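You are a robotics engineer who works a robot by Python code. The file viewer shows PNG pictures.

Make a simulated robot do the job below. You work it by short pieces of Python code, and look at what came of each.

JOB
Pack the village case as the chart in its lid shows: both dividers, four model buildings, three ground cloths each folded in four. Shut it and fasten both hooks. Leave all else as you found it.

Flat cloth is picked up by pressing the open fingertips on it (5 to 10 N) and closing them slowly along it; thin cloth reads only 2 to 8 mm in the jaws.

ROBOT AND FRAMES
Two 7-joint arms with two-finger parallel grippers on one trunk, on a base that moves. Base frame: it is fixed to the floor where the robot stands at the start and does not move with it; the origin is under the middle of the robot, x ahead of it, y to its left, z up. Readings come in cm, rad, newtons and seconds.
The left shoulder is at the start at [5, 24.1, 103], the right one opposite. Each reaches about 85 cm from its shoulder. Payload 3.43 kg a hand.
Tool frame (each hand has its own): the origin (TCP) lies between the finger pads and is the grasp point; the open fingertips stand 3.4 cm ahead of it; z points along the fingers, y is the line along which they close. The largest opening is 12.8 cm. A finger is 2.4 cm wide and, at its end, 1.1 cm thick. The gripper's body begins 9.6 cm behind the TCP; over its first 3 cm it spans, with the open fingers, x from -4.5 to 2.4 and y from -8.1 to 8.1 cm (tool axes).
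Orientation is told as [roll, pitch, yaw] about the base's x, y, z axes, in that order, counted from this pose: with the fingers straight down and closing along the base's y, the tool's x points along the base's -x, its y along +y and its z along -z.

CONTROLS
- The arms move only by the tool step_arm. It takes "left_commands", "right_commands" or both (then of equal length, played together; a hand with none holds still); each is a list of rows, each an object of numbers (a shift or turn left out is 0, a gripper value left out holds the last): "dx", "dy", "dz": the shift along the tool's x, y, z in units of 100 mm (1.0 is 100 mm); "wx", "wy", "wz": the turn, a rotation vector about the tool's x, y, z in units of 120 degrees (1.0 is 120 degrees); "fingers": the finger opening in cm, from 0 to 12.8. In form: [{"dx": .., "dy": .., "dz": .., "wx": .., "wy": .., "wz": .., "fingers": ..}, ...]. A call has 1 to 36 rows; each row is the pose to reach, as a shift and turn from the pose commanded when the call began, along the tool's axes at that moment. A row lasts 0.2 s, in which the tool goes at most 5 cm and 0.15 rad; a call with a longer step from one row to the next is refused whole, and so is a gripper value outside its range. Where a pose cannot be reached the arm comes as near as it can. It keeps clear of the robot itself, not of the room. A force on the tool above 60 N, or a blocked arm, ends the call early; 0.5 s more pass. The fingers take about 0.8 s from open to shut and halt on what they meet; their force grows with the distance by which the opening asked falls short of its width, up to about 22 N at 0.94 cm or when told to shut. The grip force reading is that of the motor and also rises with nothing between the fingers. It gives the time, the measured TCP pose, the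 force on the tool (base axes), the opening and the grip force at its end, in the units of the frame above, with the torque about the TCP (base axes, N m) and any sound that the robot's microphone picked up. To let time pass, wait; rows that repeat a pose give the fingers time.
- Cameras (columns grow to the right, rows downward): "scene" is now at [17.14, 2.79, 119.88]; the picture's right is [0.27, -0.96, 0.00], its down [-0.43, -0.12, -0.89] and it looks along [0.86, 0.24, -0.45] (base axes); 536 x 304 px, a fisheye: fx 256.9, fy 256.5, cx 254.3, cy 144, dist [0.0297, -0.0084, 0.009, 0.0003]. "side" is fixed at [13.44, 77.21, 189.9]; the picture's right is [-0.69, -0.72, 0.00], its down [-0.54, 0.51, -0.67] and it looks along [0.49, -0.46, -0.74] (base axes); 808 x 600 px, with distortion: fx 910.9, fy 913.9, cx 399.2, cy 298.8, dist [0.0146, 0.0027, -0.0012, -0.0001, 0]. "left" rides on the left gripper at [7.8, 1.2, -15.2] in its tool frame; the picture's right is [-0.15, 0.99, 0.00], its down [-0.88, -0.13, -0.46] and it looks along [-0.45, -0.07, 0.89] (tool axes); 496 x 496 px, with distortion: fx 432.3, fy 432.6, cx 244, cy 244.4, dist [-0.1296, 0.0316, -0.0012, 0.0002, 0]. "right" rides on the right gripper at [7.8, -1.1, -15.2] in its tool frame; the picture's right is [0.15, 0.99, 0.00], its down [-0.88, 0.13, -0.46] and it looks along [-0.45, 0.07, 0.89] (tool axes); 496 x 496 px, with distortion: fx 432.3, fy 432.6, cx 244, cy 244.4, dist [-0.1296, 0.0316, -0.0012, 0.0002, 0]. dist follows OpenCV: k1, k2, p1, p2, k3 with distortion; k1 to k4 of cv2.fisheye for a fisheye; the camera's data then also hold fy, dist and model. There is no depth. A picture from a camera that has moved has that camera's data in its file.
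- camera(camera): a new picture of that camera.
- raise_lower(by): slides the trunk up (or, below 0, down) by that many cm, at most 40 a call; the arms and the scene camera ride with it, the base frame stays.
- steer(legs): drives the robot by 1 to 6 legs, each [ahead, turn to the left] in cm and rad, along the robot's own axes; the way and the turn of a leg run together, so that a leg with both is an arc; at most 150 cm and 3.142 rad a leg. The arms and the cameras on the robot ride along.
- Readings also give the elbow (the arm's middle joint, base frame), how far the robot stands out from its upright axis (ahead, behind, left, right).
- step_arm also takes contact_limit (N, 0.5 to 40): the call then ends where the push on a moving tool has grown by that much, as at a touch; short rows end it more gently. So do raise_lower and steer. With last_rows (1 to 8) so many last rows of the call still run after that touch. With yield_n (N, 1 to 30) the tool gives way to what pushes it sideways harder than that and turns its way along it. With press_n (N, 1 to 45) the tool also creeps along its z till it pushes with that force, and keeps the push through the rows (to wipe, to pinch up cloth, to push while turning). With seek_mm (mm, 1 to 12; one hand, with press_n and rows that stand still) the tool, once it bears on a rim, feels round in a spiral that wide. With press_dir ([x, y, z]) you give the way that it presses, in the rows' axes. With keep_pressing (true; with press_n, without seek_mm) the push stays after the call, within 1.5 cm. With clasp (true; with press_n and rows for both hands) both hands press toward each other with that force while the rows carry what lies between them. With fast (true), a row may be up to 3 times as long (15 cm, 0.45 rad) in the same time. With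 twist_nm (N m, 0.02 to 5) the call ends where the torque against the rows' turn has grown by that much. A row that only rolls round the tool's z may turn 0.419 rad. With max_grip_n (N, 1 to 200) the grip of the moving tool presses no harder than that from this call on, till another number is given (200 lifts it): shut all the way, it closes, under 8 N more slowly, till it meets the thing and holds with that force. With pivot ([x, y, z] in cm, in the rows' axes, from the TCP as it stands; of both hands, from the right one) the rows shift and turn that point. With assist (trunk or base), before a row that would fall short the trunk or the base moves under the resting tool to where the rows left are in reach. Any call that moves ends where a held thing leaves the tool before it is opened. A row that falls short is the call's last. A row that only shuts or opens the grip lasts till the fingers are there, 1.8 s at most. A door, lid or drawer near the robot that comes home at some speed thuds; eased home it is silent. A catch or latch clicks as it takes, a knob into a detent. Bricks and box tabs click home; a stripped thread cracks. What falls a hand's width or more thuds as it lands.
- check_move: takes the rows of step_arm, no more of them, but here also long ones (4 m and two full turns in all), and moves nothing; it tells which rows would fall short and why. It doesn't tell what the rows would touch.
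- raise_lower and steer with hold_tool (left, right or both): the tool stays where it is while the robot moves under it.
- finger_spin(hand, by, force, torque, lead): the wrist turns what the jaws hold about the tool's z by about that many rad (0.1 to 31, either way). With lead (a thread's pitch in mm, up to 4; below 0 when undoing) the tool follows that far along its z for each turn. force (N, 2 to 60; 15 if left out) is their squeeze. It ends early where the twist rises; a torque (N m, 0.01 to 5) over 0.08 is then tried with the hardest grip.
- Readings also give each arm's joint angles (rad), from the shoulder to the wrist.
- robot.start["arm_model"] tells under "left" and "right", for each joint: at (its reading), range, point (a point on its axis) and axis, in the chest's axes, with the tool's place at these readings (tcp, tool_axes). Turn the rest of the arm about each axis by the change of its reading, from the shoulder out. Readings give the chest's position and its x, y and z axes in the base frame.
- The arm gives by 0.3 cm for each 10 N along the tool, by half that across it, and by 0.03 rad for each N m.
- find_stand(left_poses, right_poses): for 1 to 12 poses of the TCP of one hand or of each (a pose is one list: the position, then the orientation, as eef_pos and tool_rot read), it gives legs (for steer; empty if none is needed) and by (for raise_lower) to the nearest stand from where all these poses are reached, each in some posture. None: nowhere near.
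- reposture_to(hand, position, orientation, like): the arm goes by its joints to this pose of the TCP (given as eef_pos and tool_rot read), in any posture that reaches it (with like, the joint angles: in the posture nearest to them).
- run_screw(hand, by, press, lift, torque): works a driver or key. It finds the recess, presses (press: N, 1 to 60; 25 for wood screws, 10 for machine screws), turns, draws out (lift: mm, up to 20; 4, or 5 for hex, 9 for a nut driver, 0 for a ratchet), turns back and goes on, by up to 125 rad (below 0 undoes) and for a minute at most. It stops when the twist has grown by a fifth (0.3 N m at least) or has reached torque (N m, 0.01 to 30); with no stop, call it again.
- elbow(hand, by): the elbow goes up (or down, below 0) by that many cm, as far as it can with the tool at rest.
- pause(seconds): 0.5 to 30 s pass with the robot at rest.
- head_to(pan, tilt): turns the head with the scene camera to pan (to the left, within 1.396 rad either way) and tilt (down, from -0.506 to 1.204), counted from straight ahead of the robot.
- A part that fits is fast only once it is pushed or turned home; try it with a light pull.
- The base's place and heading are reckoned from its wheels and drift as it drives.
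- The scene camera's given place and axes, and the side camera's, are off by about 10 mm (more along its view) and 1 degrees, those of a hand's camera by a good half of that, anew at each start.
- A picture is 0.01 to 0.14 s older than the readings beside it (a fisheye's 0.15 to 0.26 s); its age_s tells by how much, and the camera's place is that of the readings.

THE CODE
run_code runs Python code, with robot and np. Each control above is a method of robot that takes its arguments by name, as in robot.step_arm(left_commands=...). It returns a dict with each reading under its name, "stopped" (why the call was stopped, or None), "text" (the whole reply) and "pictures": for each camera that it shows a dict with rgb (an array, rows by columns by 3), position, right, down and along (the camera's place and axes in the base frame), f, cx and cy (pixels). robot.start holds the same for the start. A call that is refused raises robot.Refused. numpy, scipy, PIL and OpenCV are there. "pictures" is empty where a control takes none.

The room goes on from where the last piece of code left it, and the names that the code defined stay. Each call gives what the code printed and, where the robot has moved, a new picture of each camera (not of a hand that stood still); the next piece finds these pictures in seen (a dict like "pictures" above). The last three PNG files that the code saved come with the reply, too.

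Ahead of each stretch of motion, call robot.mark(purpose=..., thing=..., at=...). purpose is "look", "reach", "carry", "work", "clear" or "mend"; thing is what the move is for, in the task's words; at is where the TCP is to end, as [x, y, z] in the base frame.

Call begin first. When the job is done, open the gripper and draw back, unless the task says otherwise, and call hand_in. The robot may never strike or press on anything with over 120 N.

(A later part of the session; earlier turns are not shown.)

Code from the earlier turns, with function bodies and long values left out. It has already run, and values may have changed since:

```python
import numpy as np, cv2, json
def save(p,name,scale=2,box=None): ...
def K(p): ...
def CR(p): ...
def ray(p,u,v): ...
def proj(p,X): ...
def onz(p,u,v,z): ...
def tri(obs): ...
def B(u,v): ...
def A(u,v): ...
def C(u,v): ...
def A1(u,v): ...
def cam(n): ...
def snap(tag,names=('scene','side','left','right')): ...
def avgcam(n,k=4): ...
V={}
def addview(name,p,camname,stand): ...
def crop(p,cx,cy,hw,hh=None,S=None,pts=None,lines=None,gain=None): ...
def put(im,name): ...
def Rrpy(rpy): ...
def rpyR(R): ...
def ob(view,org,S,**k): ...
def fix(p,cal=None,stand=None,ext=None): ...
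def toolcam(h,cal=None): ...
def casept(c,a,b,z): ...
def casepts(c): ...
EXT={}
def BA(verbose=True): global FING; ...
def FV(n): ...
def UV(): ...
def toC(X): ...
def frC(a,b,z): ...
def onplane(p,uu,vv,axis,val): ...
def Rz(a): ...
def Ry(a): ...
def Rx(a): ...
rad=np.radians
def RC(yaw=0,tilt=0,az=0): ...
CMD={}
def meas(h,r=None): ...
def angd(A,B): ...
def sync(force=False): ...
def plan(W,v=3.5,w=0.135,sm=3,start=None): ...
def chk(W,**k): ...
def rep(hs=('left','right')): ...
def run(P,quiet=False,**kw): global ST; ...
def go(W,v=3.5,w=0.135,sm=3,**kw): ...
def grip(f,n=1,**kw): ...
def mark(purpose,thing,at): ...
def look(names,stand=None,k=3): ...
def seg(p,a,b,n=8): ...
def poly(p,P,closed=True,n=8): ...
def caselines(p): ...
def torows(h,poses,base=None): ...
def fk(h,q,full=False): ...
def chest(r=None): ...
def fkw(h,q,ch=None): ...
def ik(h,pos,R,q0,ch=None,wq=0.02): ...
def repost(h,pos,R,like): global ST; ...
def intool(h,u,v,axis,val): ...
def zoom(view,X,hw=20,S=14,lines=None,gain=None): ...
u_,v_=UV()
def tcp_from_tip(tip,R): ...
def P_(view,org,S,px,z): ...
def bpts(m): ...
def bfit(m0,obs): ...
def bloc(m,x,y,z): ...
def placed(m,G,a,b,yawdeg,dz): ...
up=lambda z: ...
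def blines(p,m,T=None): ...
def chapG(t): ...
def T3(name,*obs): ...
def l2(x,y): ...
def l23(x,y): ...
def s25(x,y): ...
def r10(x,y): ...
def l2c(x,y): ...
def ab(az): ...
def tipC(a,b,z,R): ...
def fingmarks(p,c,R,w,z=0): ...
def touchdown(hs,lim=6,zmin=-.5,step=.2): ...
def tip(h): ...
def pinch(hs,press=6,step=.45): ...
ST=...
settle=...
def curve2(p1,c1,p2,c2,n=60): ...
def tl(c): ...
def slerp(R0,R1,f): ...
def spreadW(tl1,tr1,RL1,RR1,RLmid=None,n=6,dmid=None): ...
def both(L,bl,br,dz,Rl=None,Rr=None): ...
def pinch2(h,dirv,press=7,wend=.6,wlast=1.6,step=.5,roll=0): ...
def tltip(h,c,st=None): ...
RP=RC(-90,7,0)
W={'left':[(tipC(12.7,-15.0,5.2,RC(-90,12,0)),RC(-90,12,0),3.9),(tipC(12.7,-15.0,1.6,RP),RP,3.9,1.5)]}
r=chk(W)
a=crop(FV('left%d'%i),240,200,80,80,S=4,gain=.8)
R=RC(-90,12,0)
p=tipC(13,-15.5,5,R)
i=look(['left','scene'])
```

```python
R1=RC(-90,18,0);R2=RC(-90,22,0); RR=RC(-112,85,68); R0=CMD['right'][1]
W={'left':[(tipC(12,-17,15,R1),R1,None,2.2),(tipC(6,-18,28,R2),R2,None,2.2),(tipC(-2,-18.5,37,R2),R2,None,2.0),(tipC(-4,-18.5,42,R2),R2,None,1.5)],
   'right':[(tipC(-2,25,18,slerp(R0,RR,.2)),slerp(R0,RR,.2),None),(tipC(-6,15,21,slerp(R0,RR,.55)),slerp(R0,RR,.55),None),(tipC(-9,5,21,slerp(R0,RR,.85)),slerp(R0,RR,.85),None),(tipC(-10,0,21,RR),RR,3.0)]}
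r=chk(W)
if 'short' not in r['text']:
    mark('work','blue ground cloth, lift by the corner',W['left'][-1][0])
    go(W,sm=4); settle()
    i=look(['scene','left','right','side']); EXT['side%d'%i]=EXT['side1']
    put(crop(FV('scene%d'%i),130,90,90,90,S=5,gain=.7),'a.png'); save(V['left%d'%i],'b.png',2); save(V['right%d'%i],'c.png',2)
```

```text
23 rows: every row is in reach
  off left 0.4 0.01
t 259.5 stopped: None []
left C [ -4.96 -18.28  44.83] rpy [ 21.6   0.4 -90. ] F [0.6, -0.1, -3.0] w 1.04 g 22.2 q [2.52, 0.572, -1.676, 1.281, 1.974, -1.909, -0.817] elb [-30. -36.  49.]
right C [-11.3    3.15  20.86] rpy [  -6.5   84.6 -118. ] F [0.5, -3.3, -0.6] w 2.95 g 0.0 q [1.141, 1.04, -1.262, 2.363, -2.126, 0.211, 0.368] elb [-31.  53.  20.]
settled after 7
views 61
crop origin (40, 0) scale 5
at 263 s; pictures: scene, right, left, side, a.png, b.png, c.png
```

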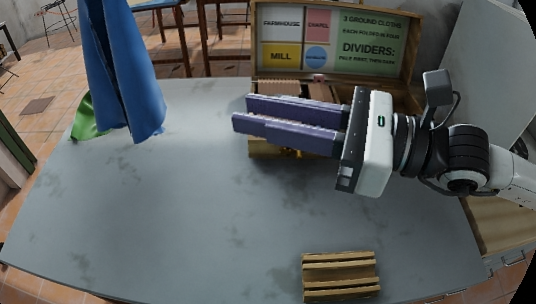

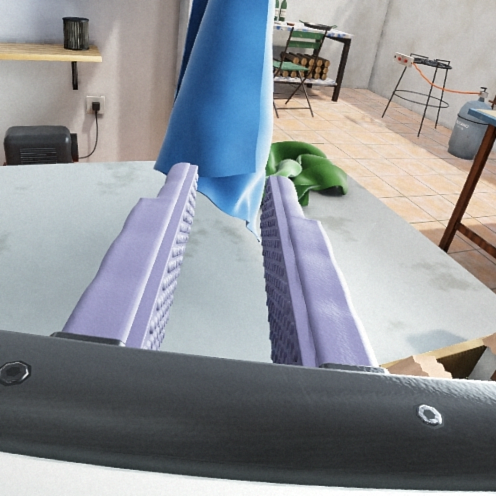

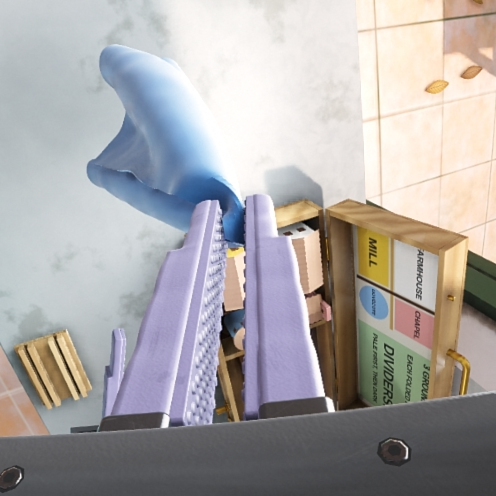

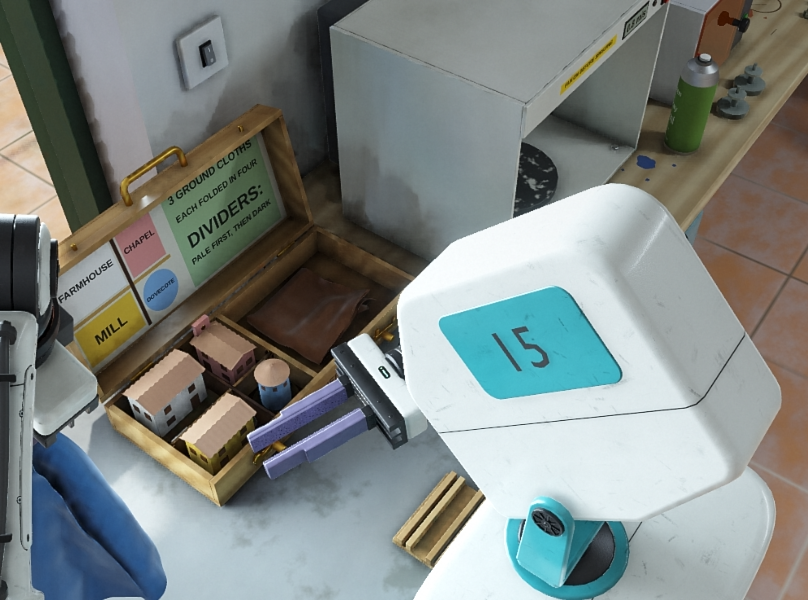

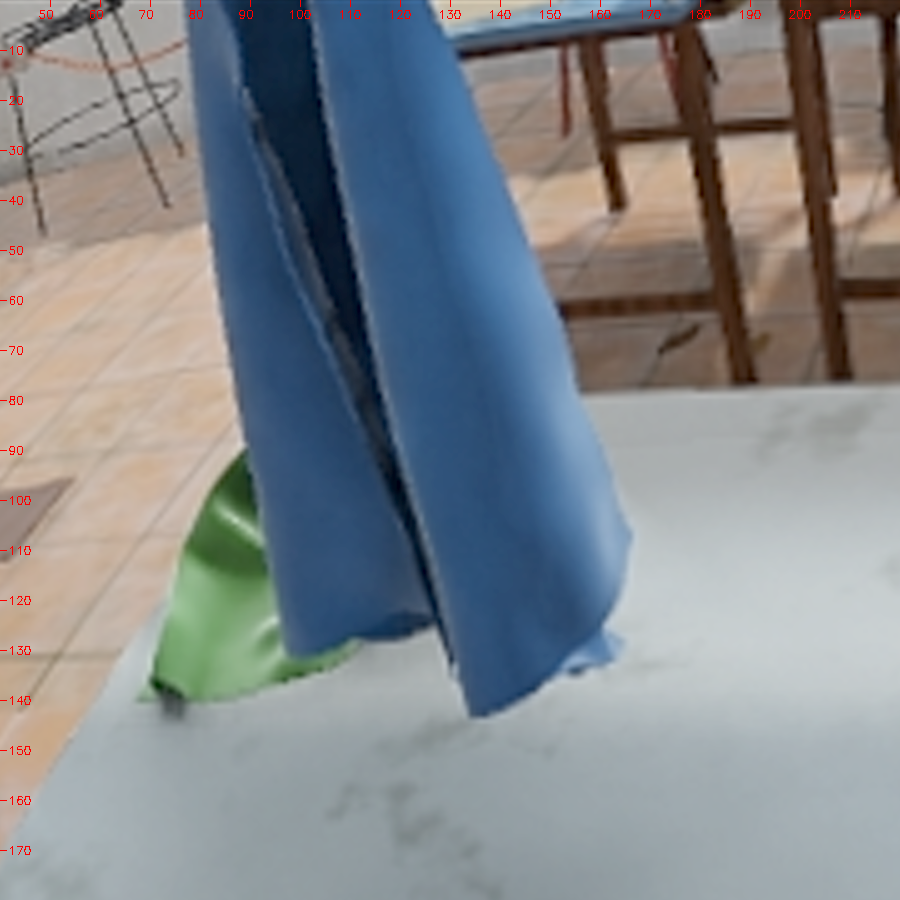

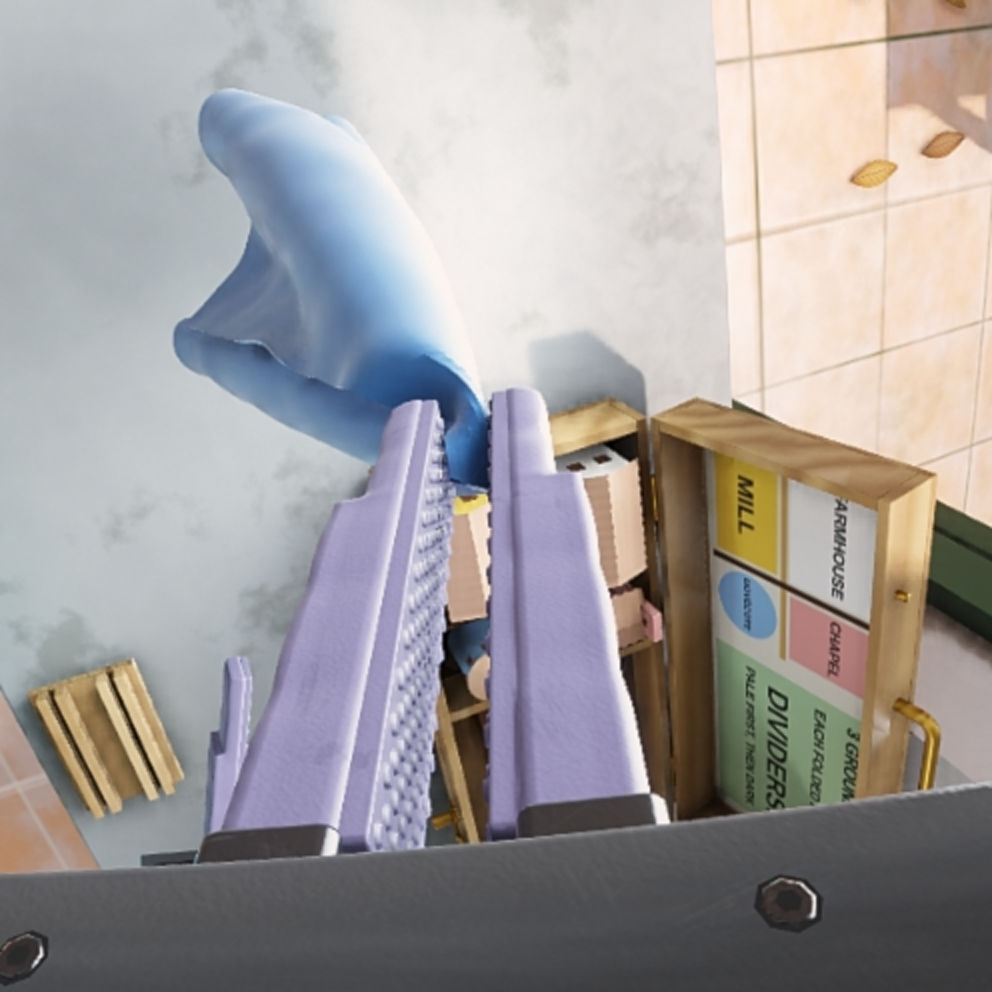

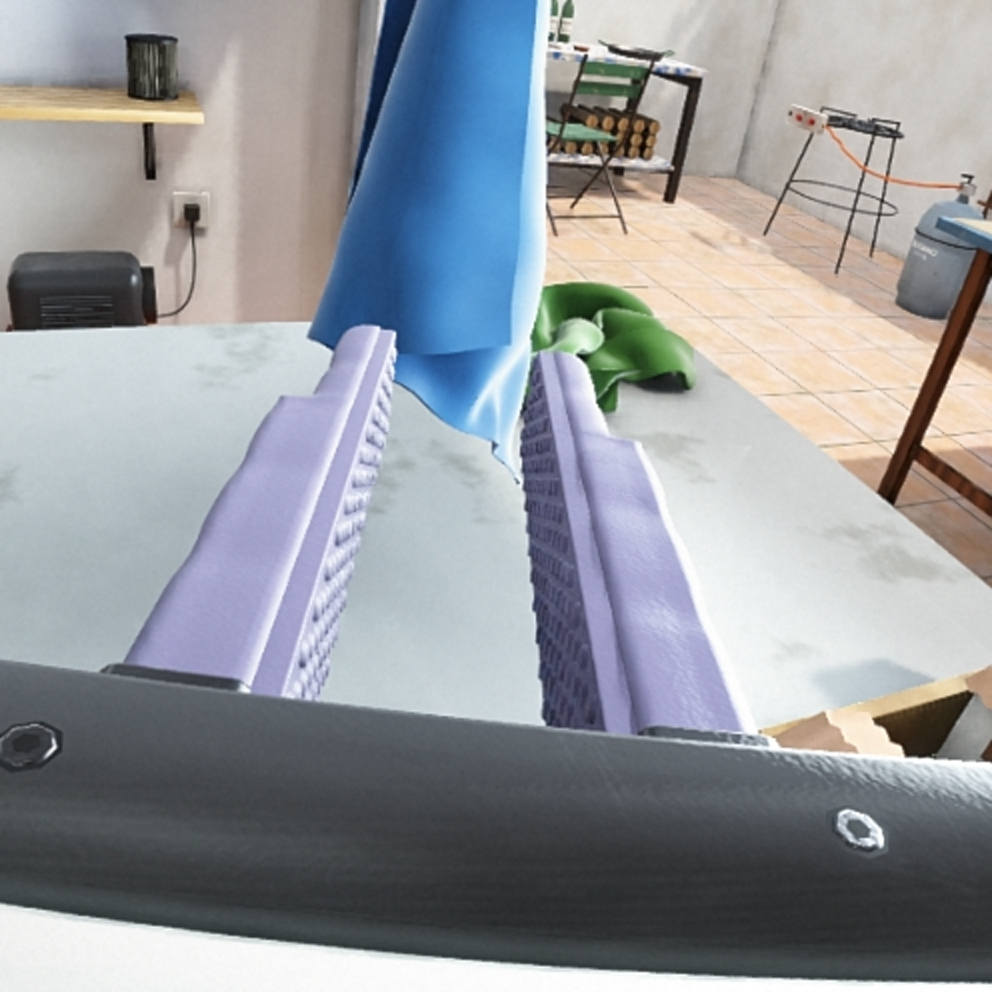

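```python
put(crop(FV('left61'),160,150,90,110,S=5,gain=1.1),'a.png')
put(crop(FV('scene61'),130,115,40,35,S=12,gain=.6),'b.png')
put(crop(FV('side61'),100,520,80,80,S=6,gain=.7),'c.png')
for n in ['left61','right61','scene61']: print(n,toC(FV(n)['position']).round(1))
```

```text
crop origin (70, 40) scale 5
crop origin (90, 80) scale 12
crop origin (20, 440) scale 6
left61 [ -8.5 -26.   58.9]
right61 [-16.7  15.9  29.2]
scene61 [-35.    2.5  40.8]
at 263 s; pictures: a.png, b.png, c.png
```

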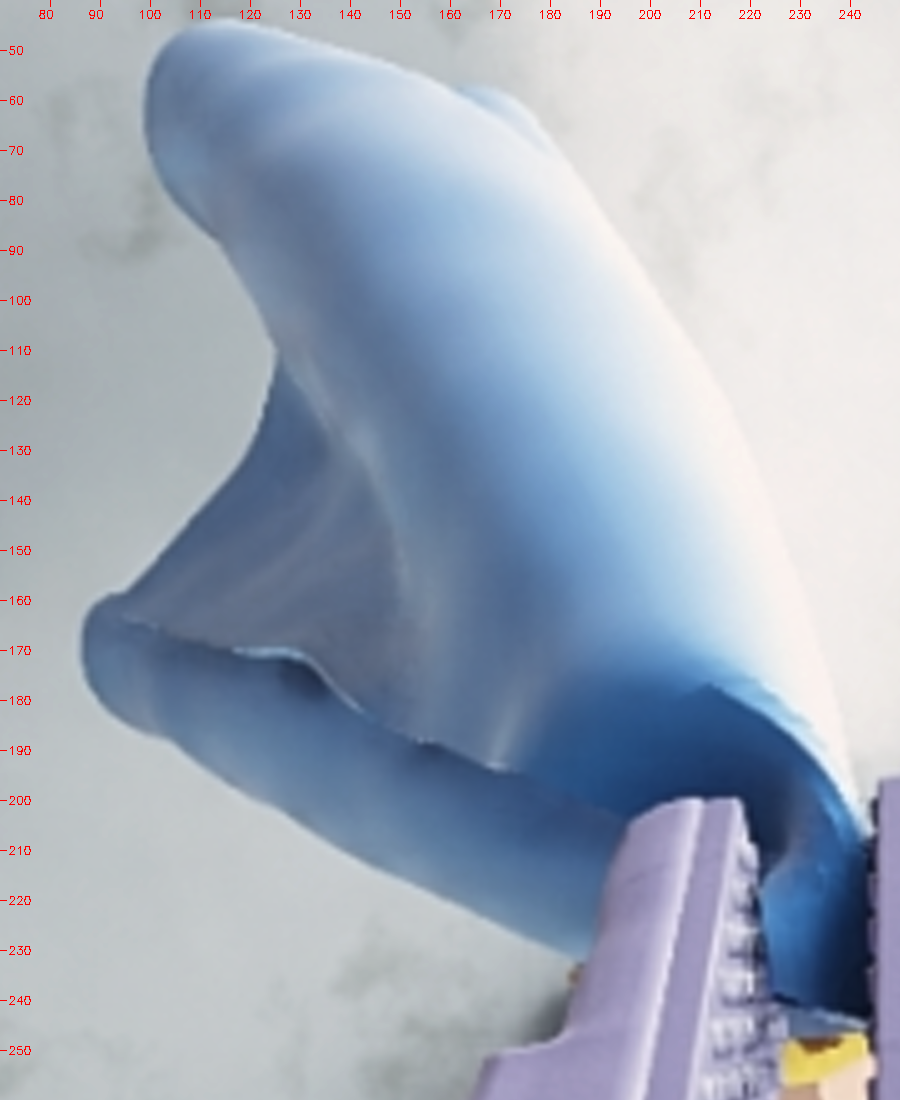

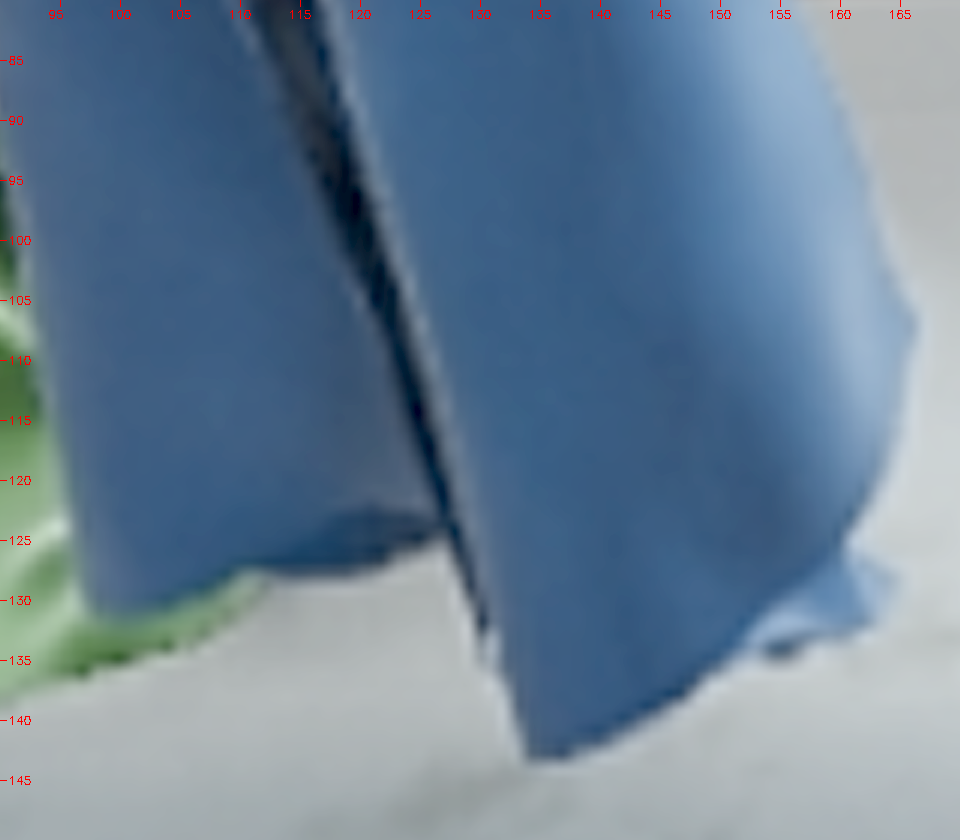

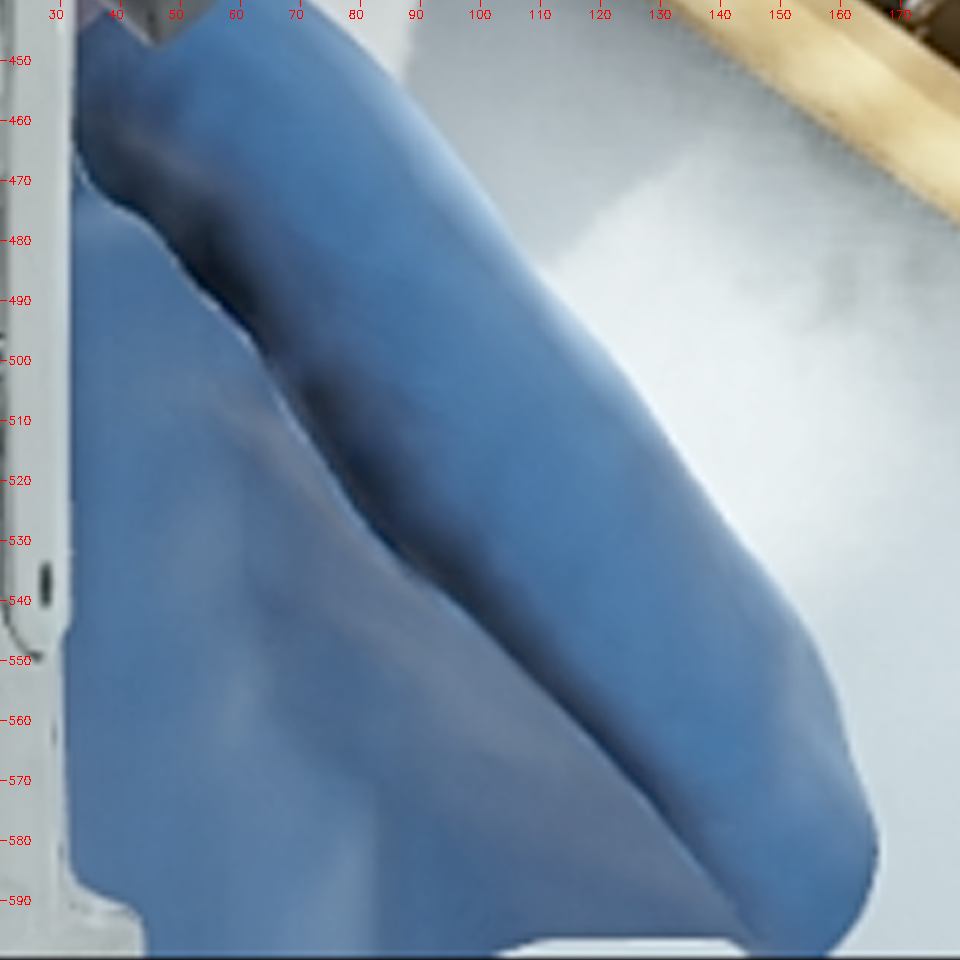

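```python
l,s,d,r=FV('left61'),FV('scene61'),FV('side61'),FV('right61')
eL=[(94,162),(105,166),(118,170),(130,171),(141,181),(155,188),(170,194),(193,203)]
eD=[(150,602),(145,595),(128,573),(105,550),(88,535),(75,520),(63,498),(50,485),(45,478),(33,467)]
E=curve2(l,eL,d,eD,300); print(E); print(proj(s,[frC(*x[:3]) for x in E]).round(1))
c=T3('C',('left61',94,161.5),('scene61',130.3,135.5)); print(proj(d,frC(*c)),proj(r,frC(*c)))
T3('curl',('left61',87,170),('scene61',135,143.5),('right61',154.5,168))
T3('leftfold',('left61',103,52),('scene61',98,131))
print(curve2(l,[(103,150),(112,140),(120,130),(125,115)],s,[(130,135),(127,124),(121,122.5),(115,124),(110,127.5),(100,131.5)],200))
T3('D',('scene61',165,128.5),('right61',260,242))
T3('rightfold',('scene61',166.5,107),('right61',262,171))
put(crop(s,105,60,40,60,S=8,gain=.6,pts=proj(s,[frC(*x[:3]) for x in E])),'a.png')
put(crop(r,215,130,70,120,S=4,gain=.7,pts=proj(r,[frC(*x[:3]) for x in E])),'b.png')
```

```text
[[ -8.99 -17.2   16.95   0.  ]
 [ -8.17 -17.61  21.6    0.  ]
 [ -7.48 -18.84  29.2    0.  ]
 [ -6.8  -18.9   30.54   0.  ]
 [ -6.5  -18.87  33.39   0.  ]
 [ -6.14 -19.19  36.6    0.  ]
 [ -5.81 -19.55  39.31   0.  ]
 [ -4.79 -18.94  38.53   0.84]]
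[[129.1 127.5]
 [118.4  99.7]
 [ 95.6  51. ]
 [ 94.6  39.7]
 [ 89.5  19. ]
 [ 82.2  -4.8]
 [ 75.9 -25.2]
 [ 85.7 -22.4]]
C [ -9.2 -17.2  15.7] [0.26 0.26]
[[144.28347694 594.8483452 ]] [[165.00563329 154.68846216]]
curl [-10.1 -16.3  14.9] [0.27 0.21 0.07]
leftfold [ -5.5 -26.6  13.1] [0.18 0.18]
[[ -7.92 -18.06  16.69   0.08]
 [ -6.9  -18.7   15.86   0.3 ]
 [ -5.92 -19.37  15.08   0.42]
 [ -4.88 -20.38  14.02   0.06]]
D [  0.9 -16.6   6.8] [0.48 0.48]
rightfold [ -2.1 -13.4  15.5] [0.18 0.18]
crop origin (65, 0) scale 8
crop origin (145, 10) scale 4
at 263 s; pictures: a.png, b.png
```

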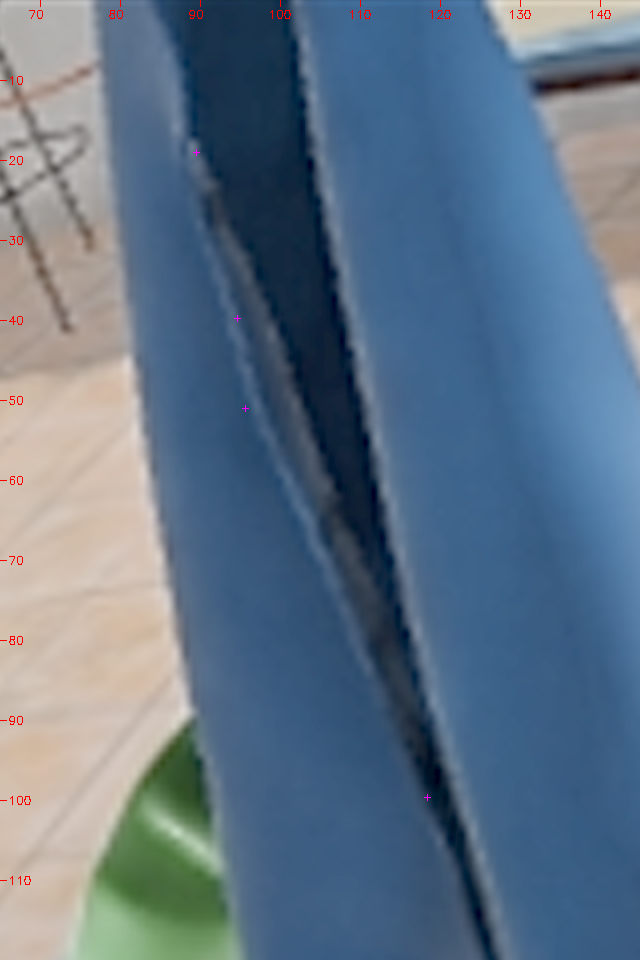

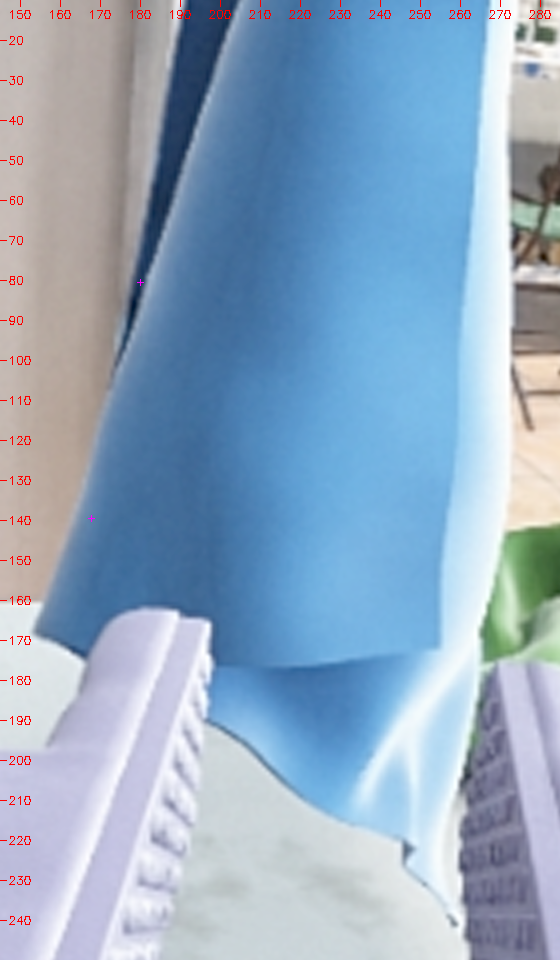

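```python
Bc=T3('B',('scene61',166.5,107),('right61',255,172))
print(curve2(r,[(240,174),(220,176.5),(200,176.5),(165,173)],s,[(166.5,107),(165,117),(161,125),(153,133),(145,140),(135,143.5)],200))
print(curve2(r,[(256,150),(259,110),(262,60)],s,[(166.5,107),(162,97),(157,80),(152,62),(145,43),(138,25)],200))
def rotv(v,th): th=rad(th); return np.array([v[0]*np.cos(th)+v[1]*np.sin(th),-v[0]*np.sin(th)+v[1]*np.cos(th),v[2]])
tl0=tip('left'); print(tl0)
for th,az in [(-75,95),(-85,85)]:
    RL=RC(-90+th,22,-10); Bn=np.array([-4,-18,tl0[2]])+rotv(Bc-tl0,th); RR=RC(az-180,88,az); pre=np.r_[Bn[:2]-7*ab(az),Bn[2]+2.4]; print(Bn.round(1),pre.round(1))
    W={'left':[(tipC(-4,-18,42,RL),RL,None)],'right':[(tipC(*pre,RR),RR,3.0)]}; chk(W,v=1.5,w=.08,sm=5)
    q,e=ik('right',tipC(*(np.r_[Bn[:2]+2*ab(az),Bn[2]+2.2]),RR),RR,np.array(ST['right_joint angles'])); print(q.round(2),round(e,2),[toC(x).round(0) for x in fkw('right',q)[2][3::2]])
```

```text
B [ -2.7 -13.1  15.7] [0.02 0.02]
[[ -4.14 -12.86  15.7    0.02]
 [ -5.82 -12.76  15.59   0.  ]
 [ -7.32 -13.05  15.51   0.02]
 [ -9.67 -14.69  15.14   0.  ]]
[[ -2.92 -13.24  17.52   0.02]
 [ -3.19 -13.19  20.7    0.02]
 [ -3.62 -13.02  24.32   0.  ]]
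[ -3.7  -18.3   41.88]
[ -8.8 -15.7  15.7] [-8.2 -8.8 18.1]
21 rows: every row is in reach
[ 1.62  0.34 -1.9   1.65 -2.5  -0.46  0.89] 0.0 [array([-17.,  36.,  28.]), array([-7.,  9., 19.])]
[ -9.1 -16.6  15.7] [-9.7 -9.6 18.1]
23 rows: every row is in reach
[ 1.44  0.39 -1.69  1.82 -2.22 -0.11  0.48] 0.0 [array([-17.,  37.,  23.]), array([-11.,   8.,  19.])]
at 263 s; pictures: scene, side
```

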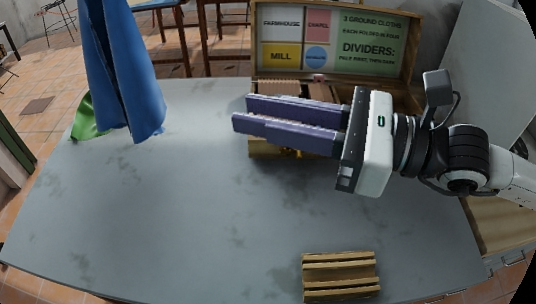

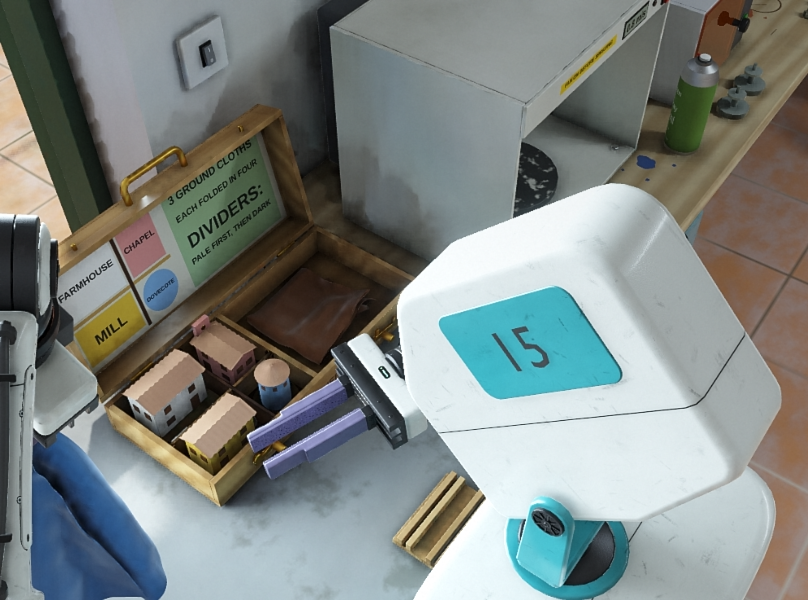

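```python
th,az=-103,80
RL=RC(-90+th,22,-10); Bn=np.array([-2,-18,tl0[2]])+rotv(Bc-tl0,th); RR=RC(az-180,88,az); pre=np.r_[Bn[:2]-7.5*ab(az),Bn[2]+2.4]; print(Bn.round(1),pre.round(1))
W={'left':[(tipC(-2,-18,42,RL),RL,None)],'right':[(tipC(*pre,RR),RR,3.0)]}; r=chk(W,v=1.5,w=.1,sm=6)
if 'short' not in r['text']:
    mark('reach','blue ground cloth, second corner',W['right'][0][0])
    go(W,v=1.5,w=.1,sm=6); settle()
    i=look(['scene','left','right'])
    put(crop(FV('scene%d'%i),130,90,70,70,S=7,gain=.7),'a.png'); save(V['left%d'%i],'b.png',2); save(V['right%d'%i],'c.png',2)
```

```text
[ -7.3 -18.2  15.7] [ -8.6 -10.9  18.1]
23 rows: every row is in reach
  off left 0.38 0.011
t 267.9 stopped: None []
left C [ -2.93 -18.06  44.8 ] rpy [ -1.2  21.3 166.8] F [0.6, -0.3, -2.7] w 1.04 g 21.8 q [2.457, 0.564, -1.628, 1.199, 1.958, -1.892, -2.648] elb [-28. -36.  48.]
right C [-9.27 -7.55 17.74] rpy [ -17.8   87.3 -117.3] F [0.3, -0.4, 0.1] w 2.95 g 0.0 q [1.45, 0.646, -1.712, 2.011, -2.023, -0.11, 0.283] elb [-21.  44.  24.]
settled after 5
views 62
crop origin (60, 20) scale 7
at 270 s; pictures: scene, right, left, side, a.png, b.png, c.png
```

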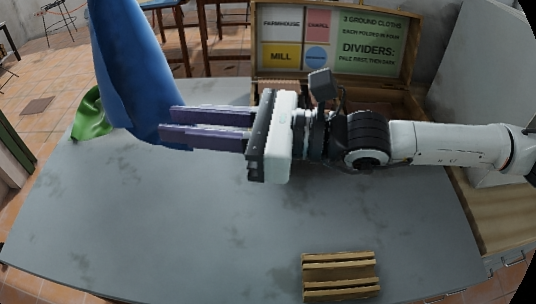

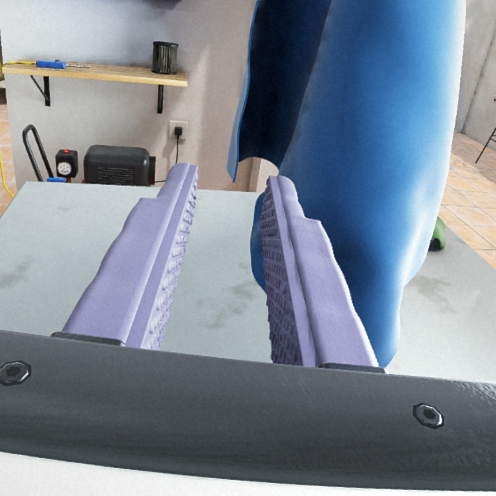

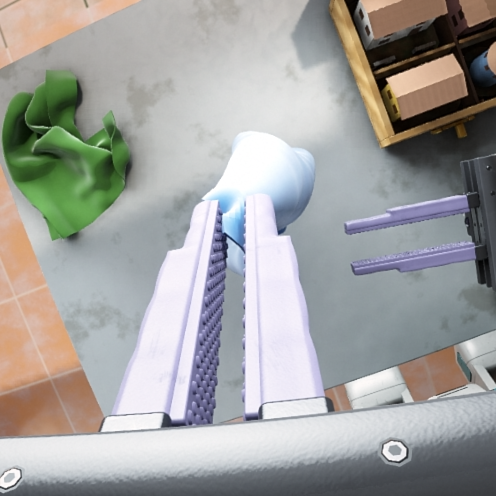

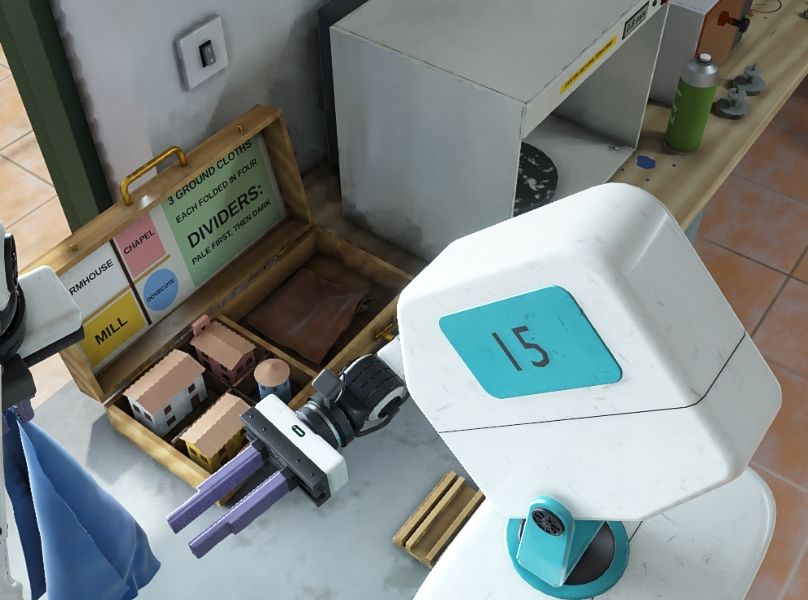

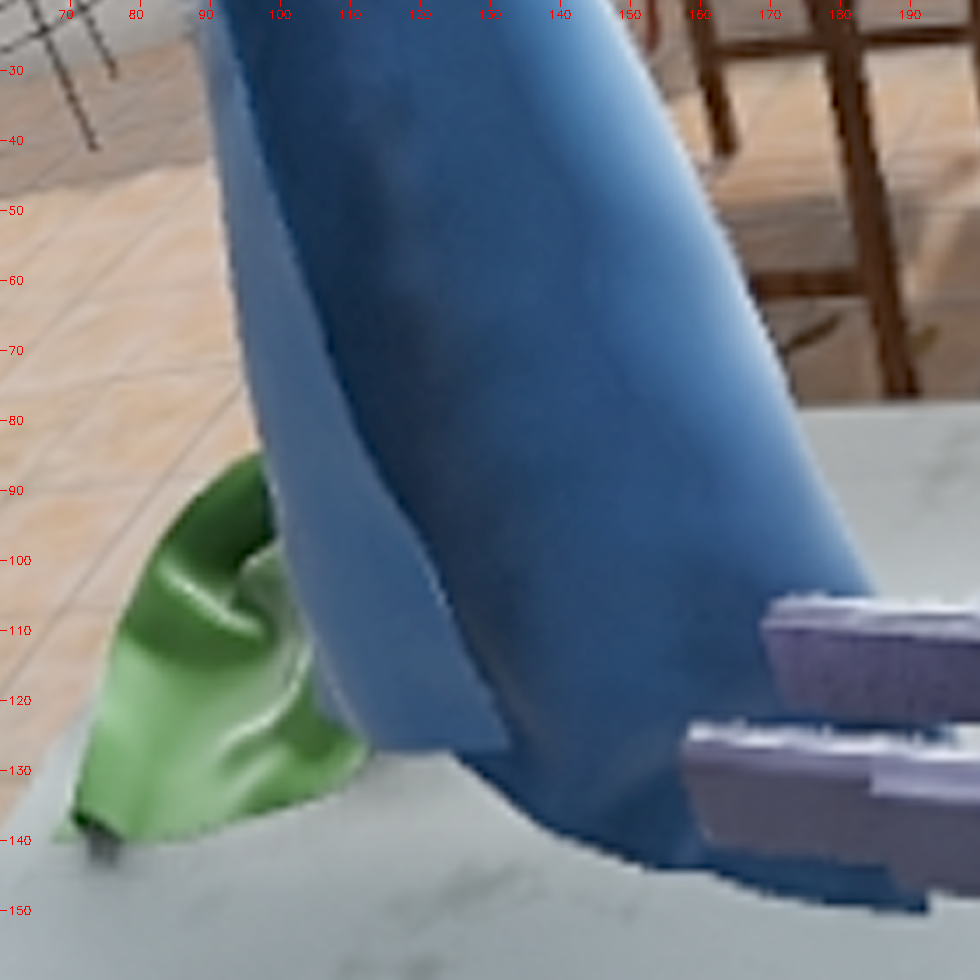

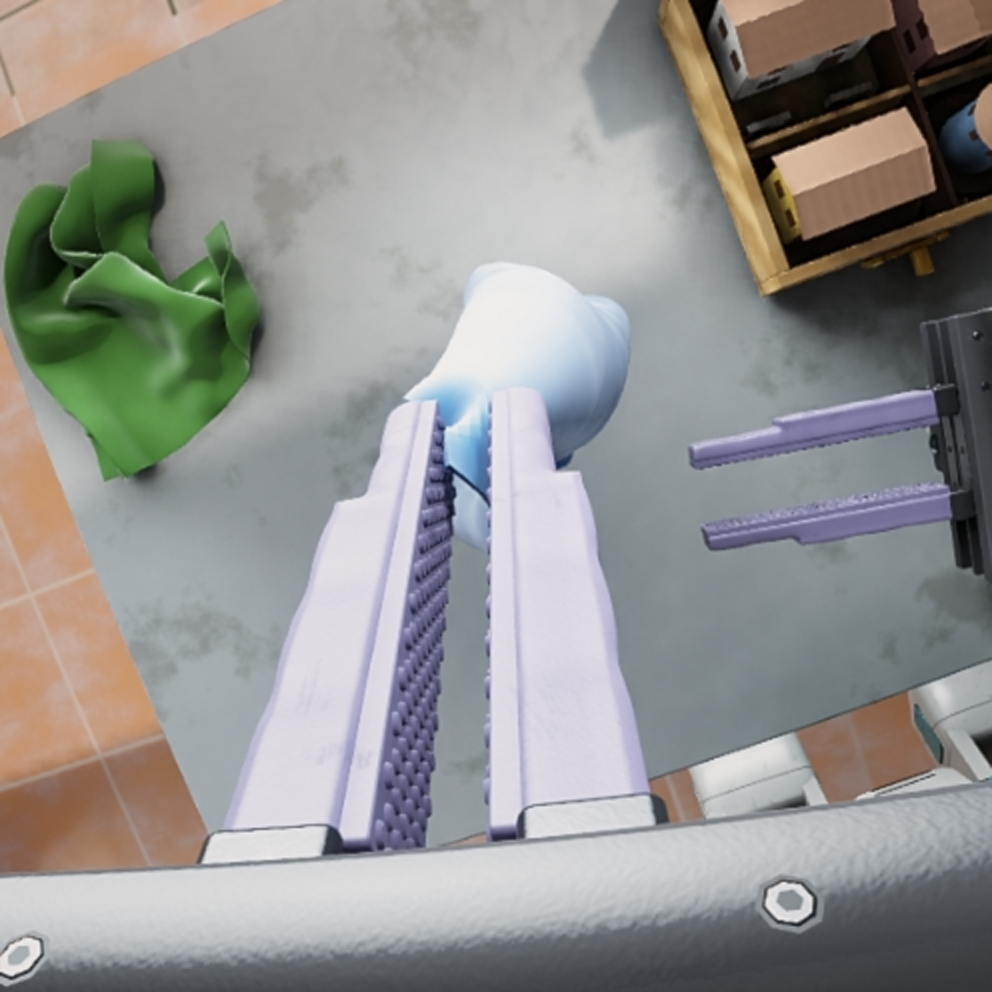

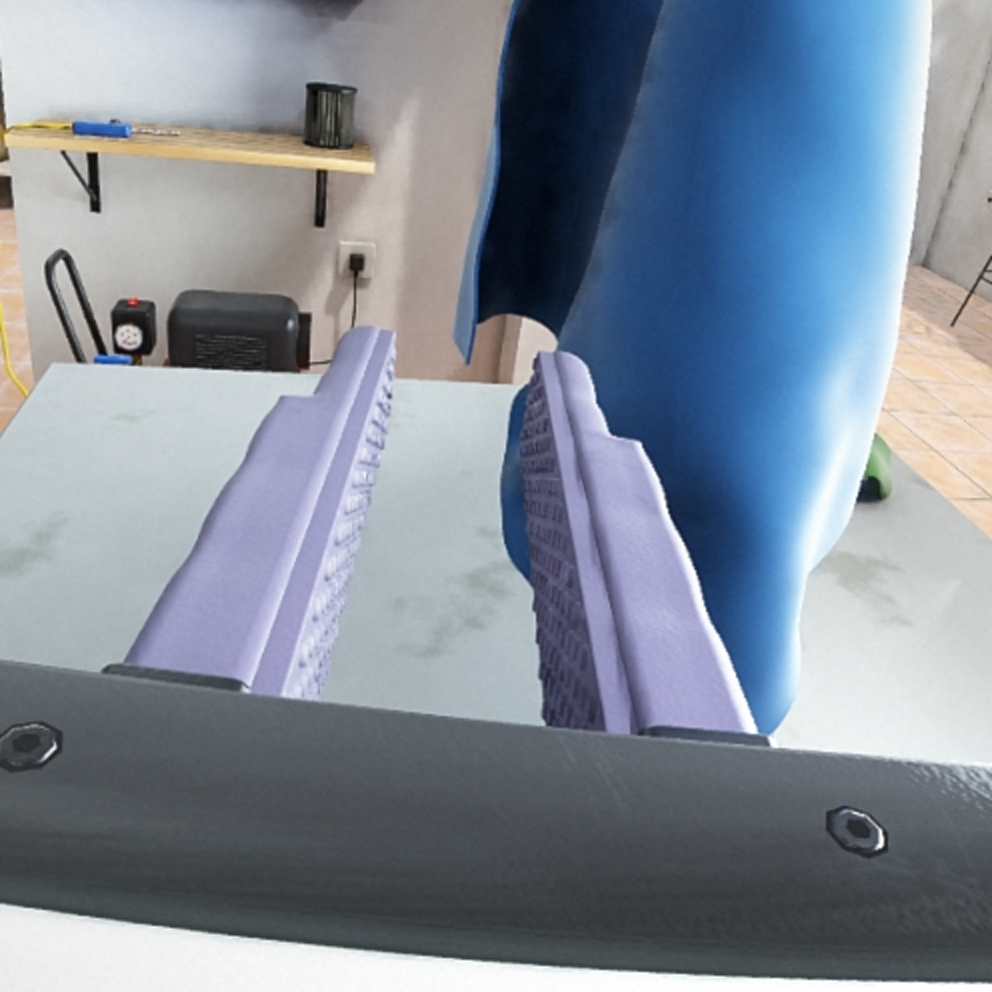

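```python
r,s=FV('right62'),FV('scene62')
Bc=T3('B',('scene62',132.8,127),('right62',235,182)); t=tltip('right',Bc); print(t)
E=curve2(r,[(238,160),(240.5,135),(245,108),(249,75)],s,[(132.8,127),(127,114),(120,98),(112,83),(105,62),(98,40)],200)
for e in E: print(e,tltip('right',e))
for e in curve2(r,[(231,175),(227.5,168)],s,[(132.8,127),(122,127.5),(112,127)],200): print(e,tltip('right',e))
```

```text
B [ -7.3 -17.7  15.6] [0.03 0.03]
[-1.66  0.29  7.05]
[ -7.27 -17.79  17.03   0.02] [-0.24  0.3   7.05]
[ -7.32 -17.78  18.54   0.02] [1.26 0.23 6.96]
[ -7.23 -17.89  20.1    0.  ] [2.83 0.28 7.02]
[ -7.23 -18.01  21.91   0.  ] [4.64 0.23 7.06]
[ -7.36 -19.04  15.56   0.  ] [-1.66  0.03  8.33]
[ -7.47 -20.01  15.66   0.  ] [-1.52 -0.24  9.27]
at 270 s; pictures: none, as the robot has not moved
```

```python
P,R=meas('right'); CMD['right']=(P,R); R=RR
g1=P+R@np.array([.25,.1,5.5]); g2=P+R@np.array([.25,.1,9.05])
mark('reach','blue ground cloth, second corner',g2)
go({'right':[(g1,R,2.2,2.5),(g2,R,2.2,1.3)]})
i=look(['right','scene']); a=crop(FV('right%d'%i),235,190,70,100,S=4,gain=.7)
grip({'right':0},n=1)
i=look(['scene','right'])
put(np.hstack([a,crop(FV('right%d'%i),235,190,70,100,S=4,gain=.7)]),'a.png')
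put(crop(FV('scene%d'%i),130,110,45,45,S=10,gain=.6),'b.png')
print(tip('left'),tip('right'),np.linalg.norm(tip('left')-tip('right')))
```

```text
t 271.8 stopped: None []
right C [ -7.58 -16.47  17.65] rpy [  0.2  88.3 -99.8] F [-0.2, -1.1, -0.8] w 2.23 g 0.0 q [1.223, 0.349, -1.457, 1.798, -2.066, 0.094, 0.176] elb [-18.  36.  17.]
views 63
crop origin (165, 90) scale 4
t 273.5 stopped: None []
right C [ -7.59 -16.47  17.64] rpy [  0.6  88.3 -99.5] F [-0.1, -1.2, -0.6] w 0.22 g 21.6 q [1.222, 0.349, -1.457, 1.798, -2.068, 0.094, 0.176] elb [-18.  36.  17.]
views 64
crop origin (165, 90) scale 4
crop origin (85, 65) scale 10
[ -1.7  -17.83  41.83] [ -7.   -19.81  17.75] 24.735739325922722
at 276 s; pictures: scene, right, side, a.png, b.png
```

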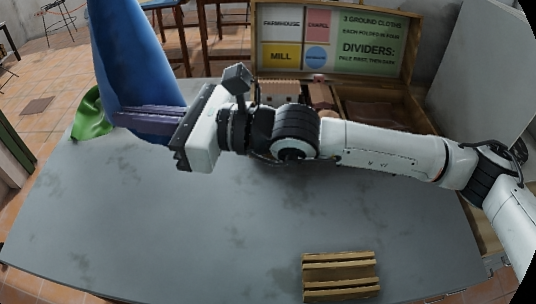

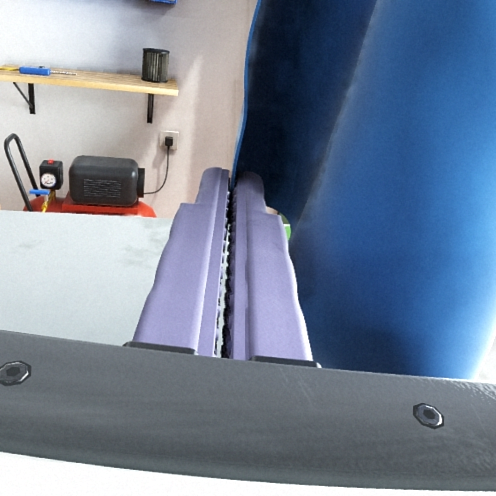

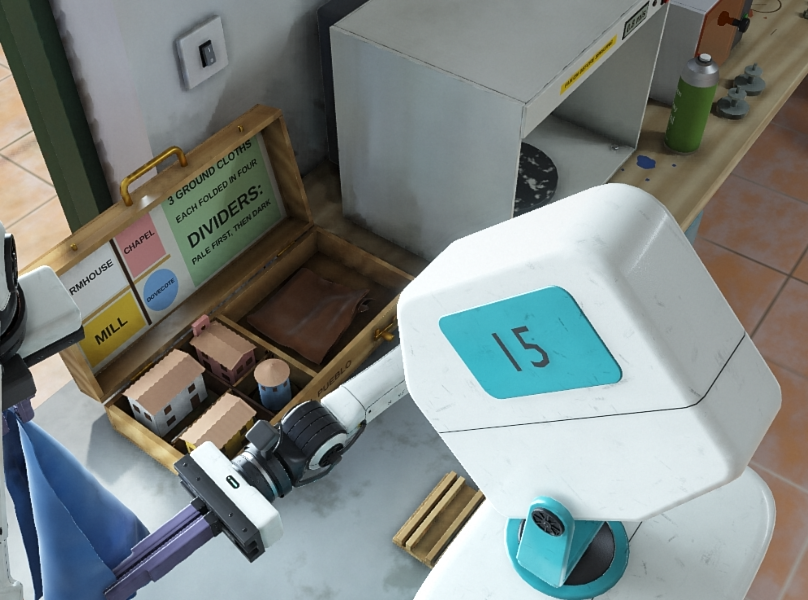

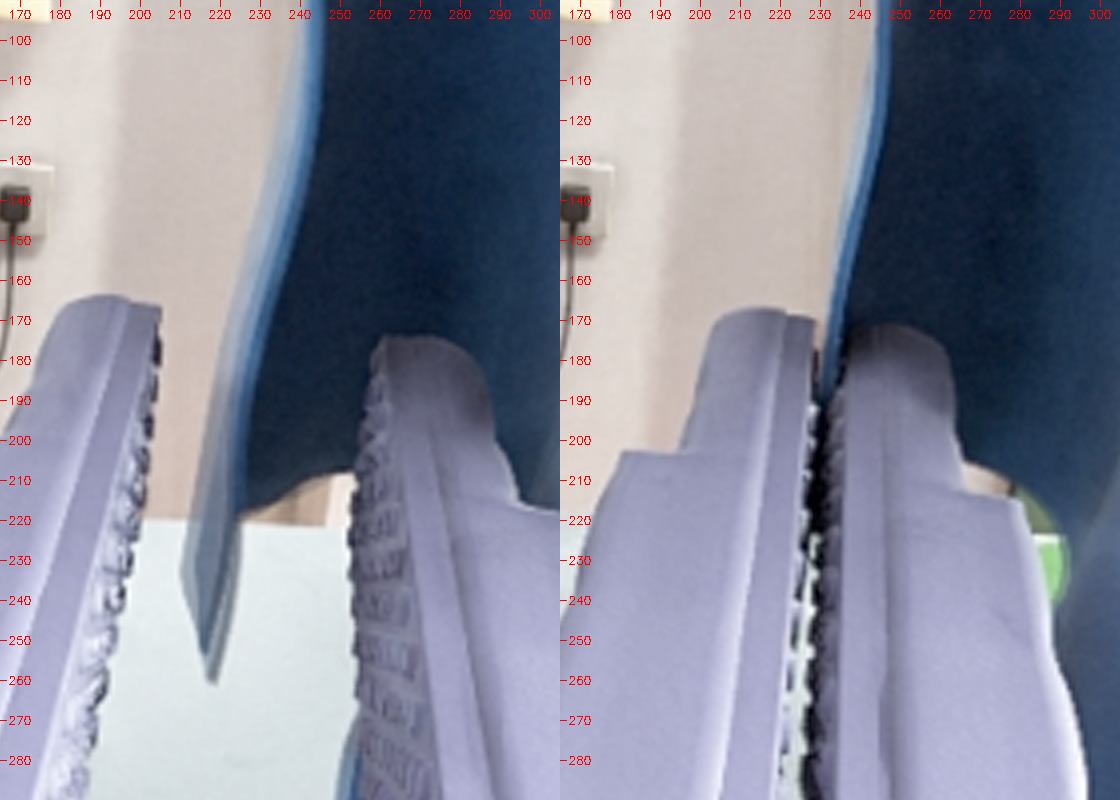

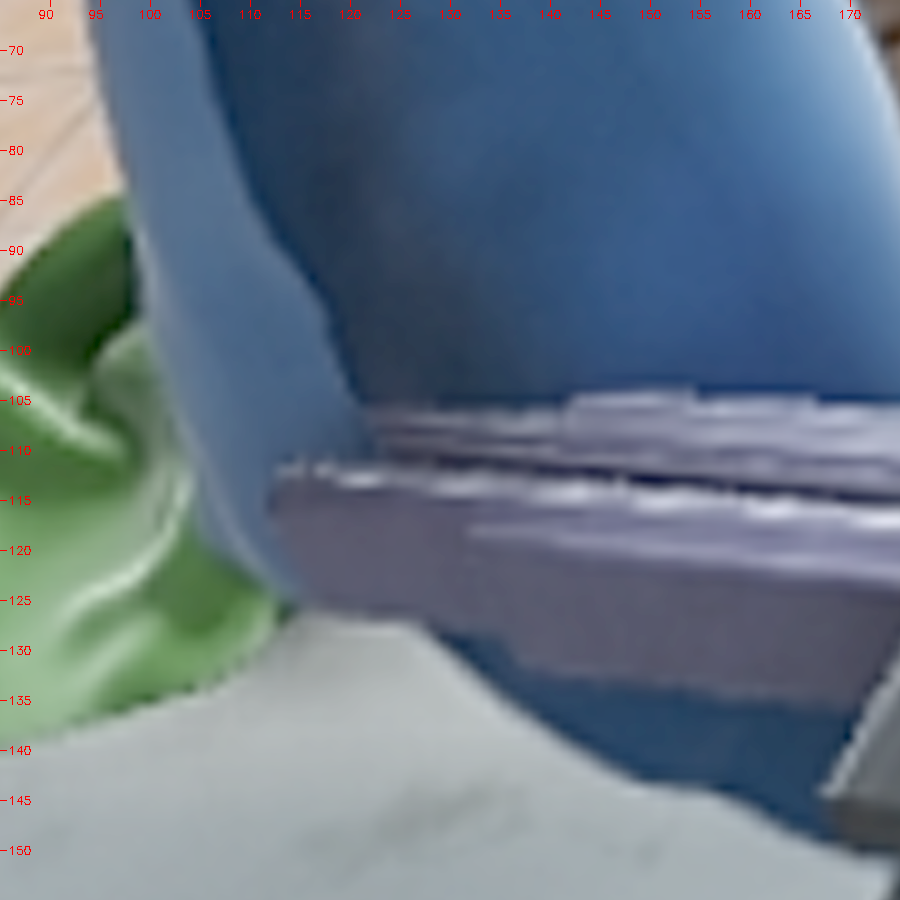

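```python
W=spreadW((-9,-29.5,33),(-9,-4.9,33),RC(-90,20,0),RC(-90,20,18),RLmid=lambda f:RC(-193+103*f,22-2*f,-10*(1-f)))
r=chk(W,v=2.2,w=.11)
if 'short' not in r['text']:
    mark('work','blue ground cloth, spread',W['right'][-1][0])
    go(W,v=2.2,w=.11,sm=4); settle()
    i=look(['scene','left','right','side']); EXT['side%d'%i]=EXT['side1']
    put(crop(FV('scene%d'%i),140,110,140,110,S=4,gain=.7),'a.png'); save(V['left%d'%i],'b.png',2); save(V['right%d'%i],'c.png',2)
    print(tip('left'),tip('right'),np.linalg.norm(tip('left')-tip('right')))
```

```text
19 rows: every row is in reach
t 279.9 stopped: None []
left C [ -9.88 -29.43  35.96] rpy [ 19.7   0.4 -90.5] F [0.9, 0.4, -2.0] w 1.04 g 22.1 q [2.627, 1.026, -1.859, 1.723, 1.974, -1.845, -0.874] elb [-37. -47.  42.]
right C [-10.25  -4.47  35.95] rpy [ 19.1   6.2 -89. ] F [2.1, -1.3, -0.9] w 0.22 g 21.9 q [2.311, 0.017, -1.44, 1.29, -1.183, 1.696, -0.215] elb [-24.  26.  48.]
settled after 4
views 65
crop origin (0, 0) scale 4
[ -8.74 -29.45  32.97] [-9.14 -4.83 32.97] 24.62324917633739
at 282 s; pictures: scene, right, left, side, a.png, b.png, c.png
```

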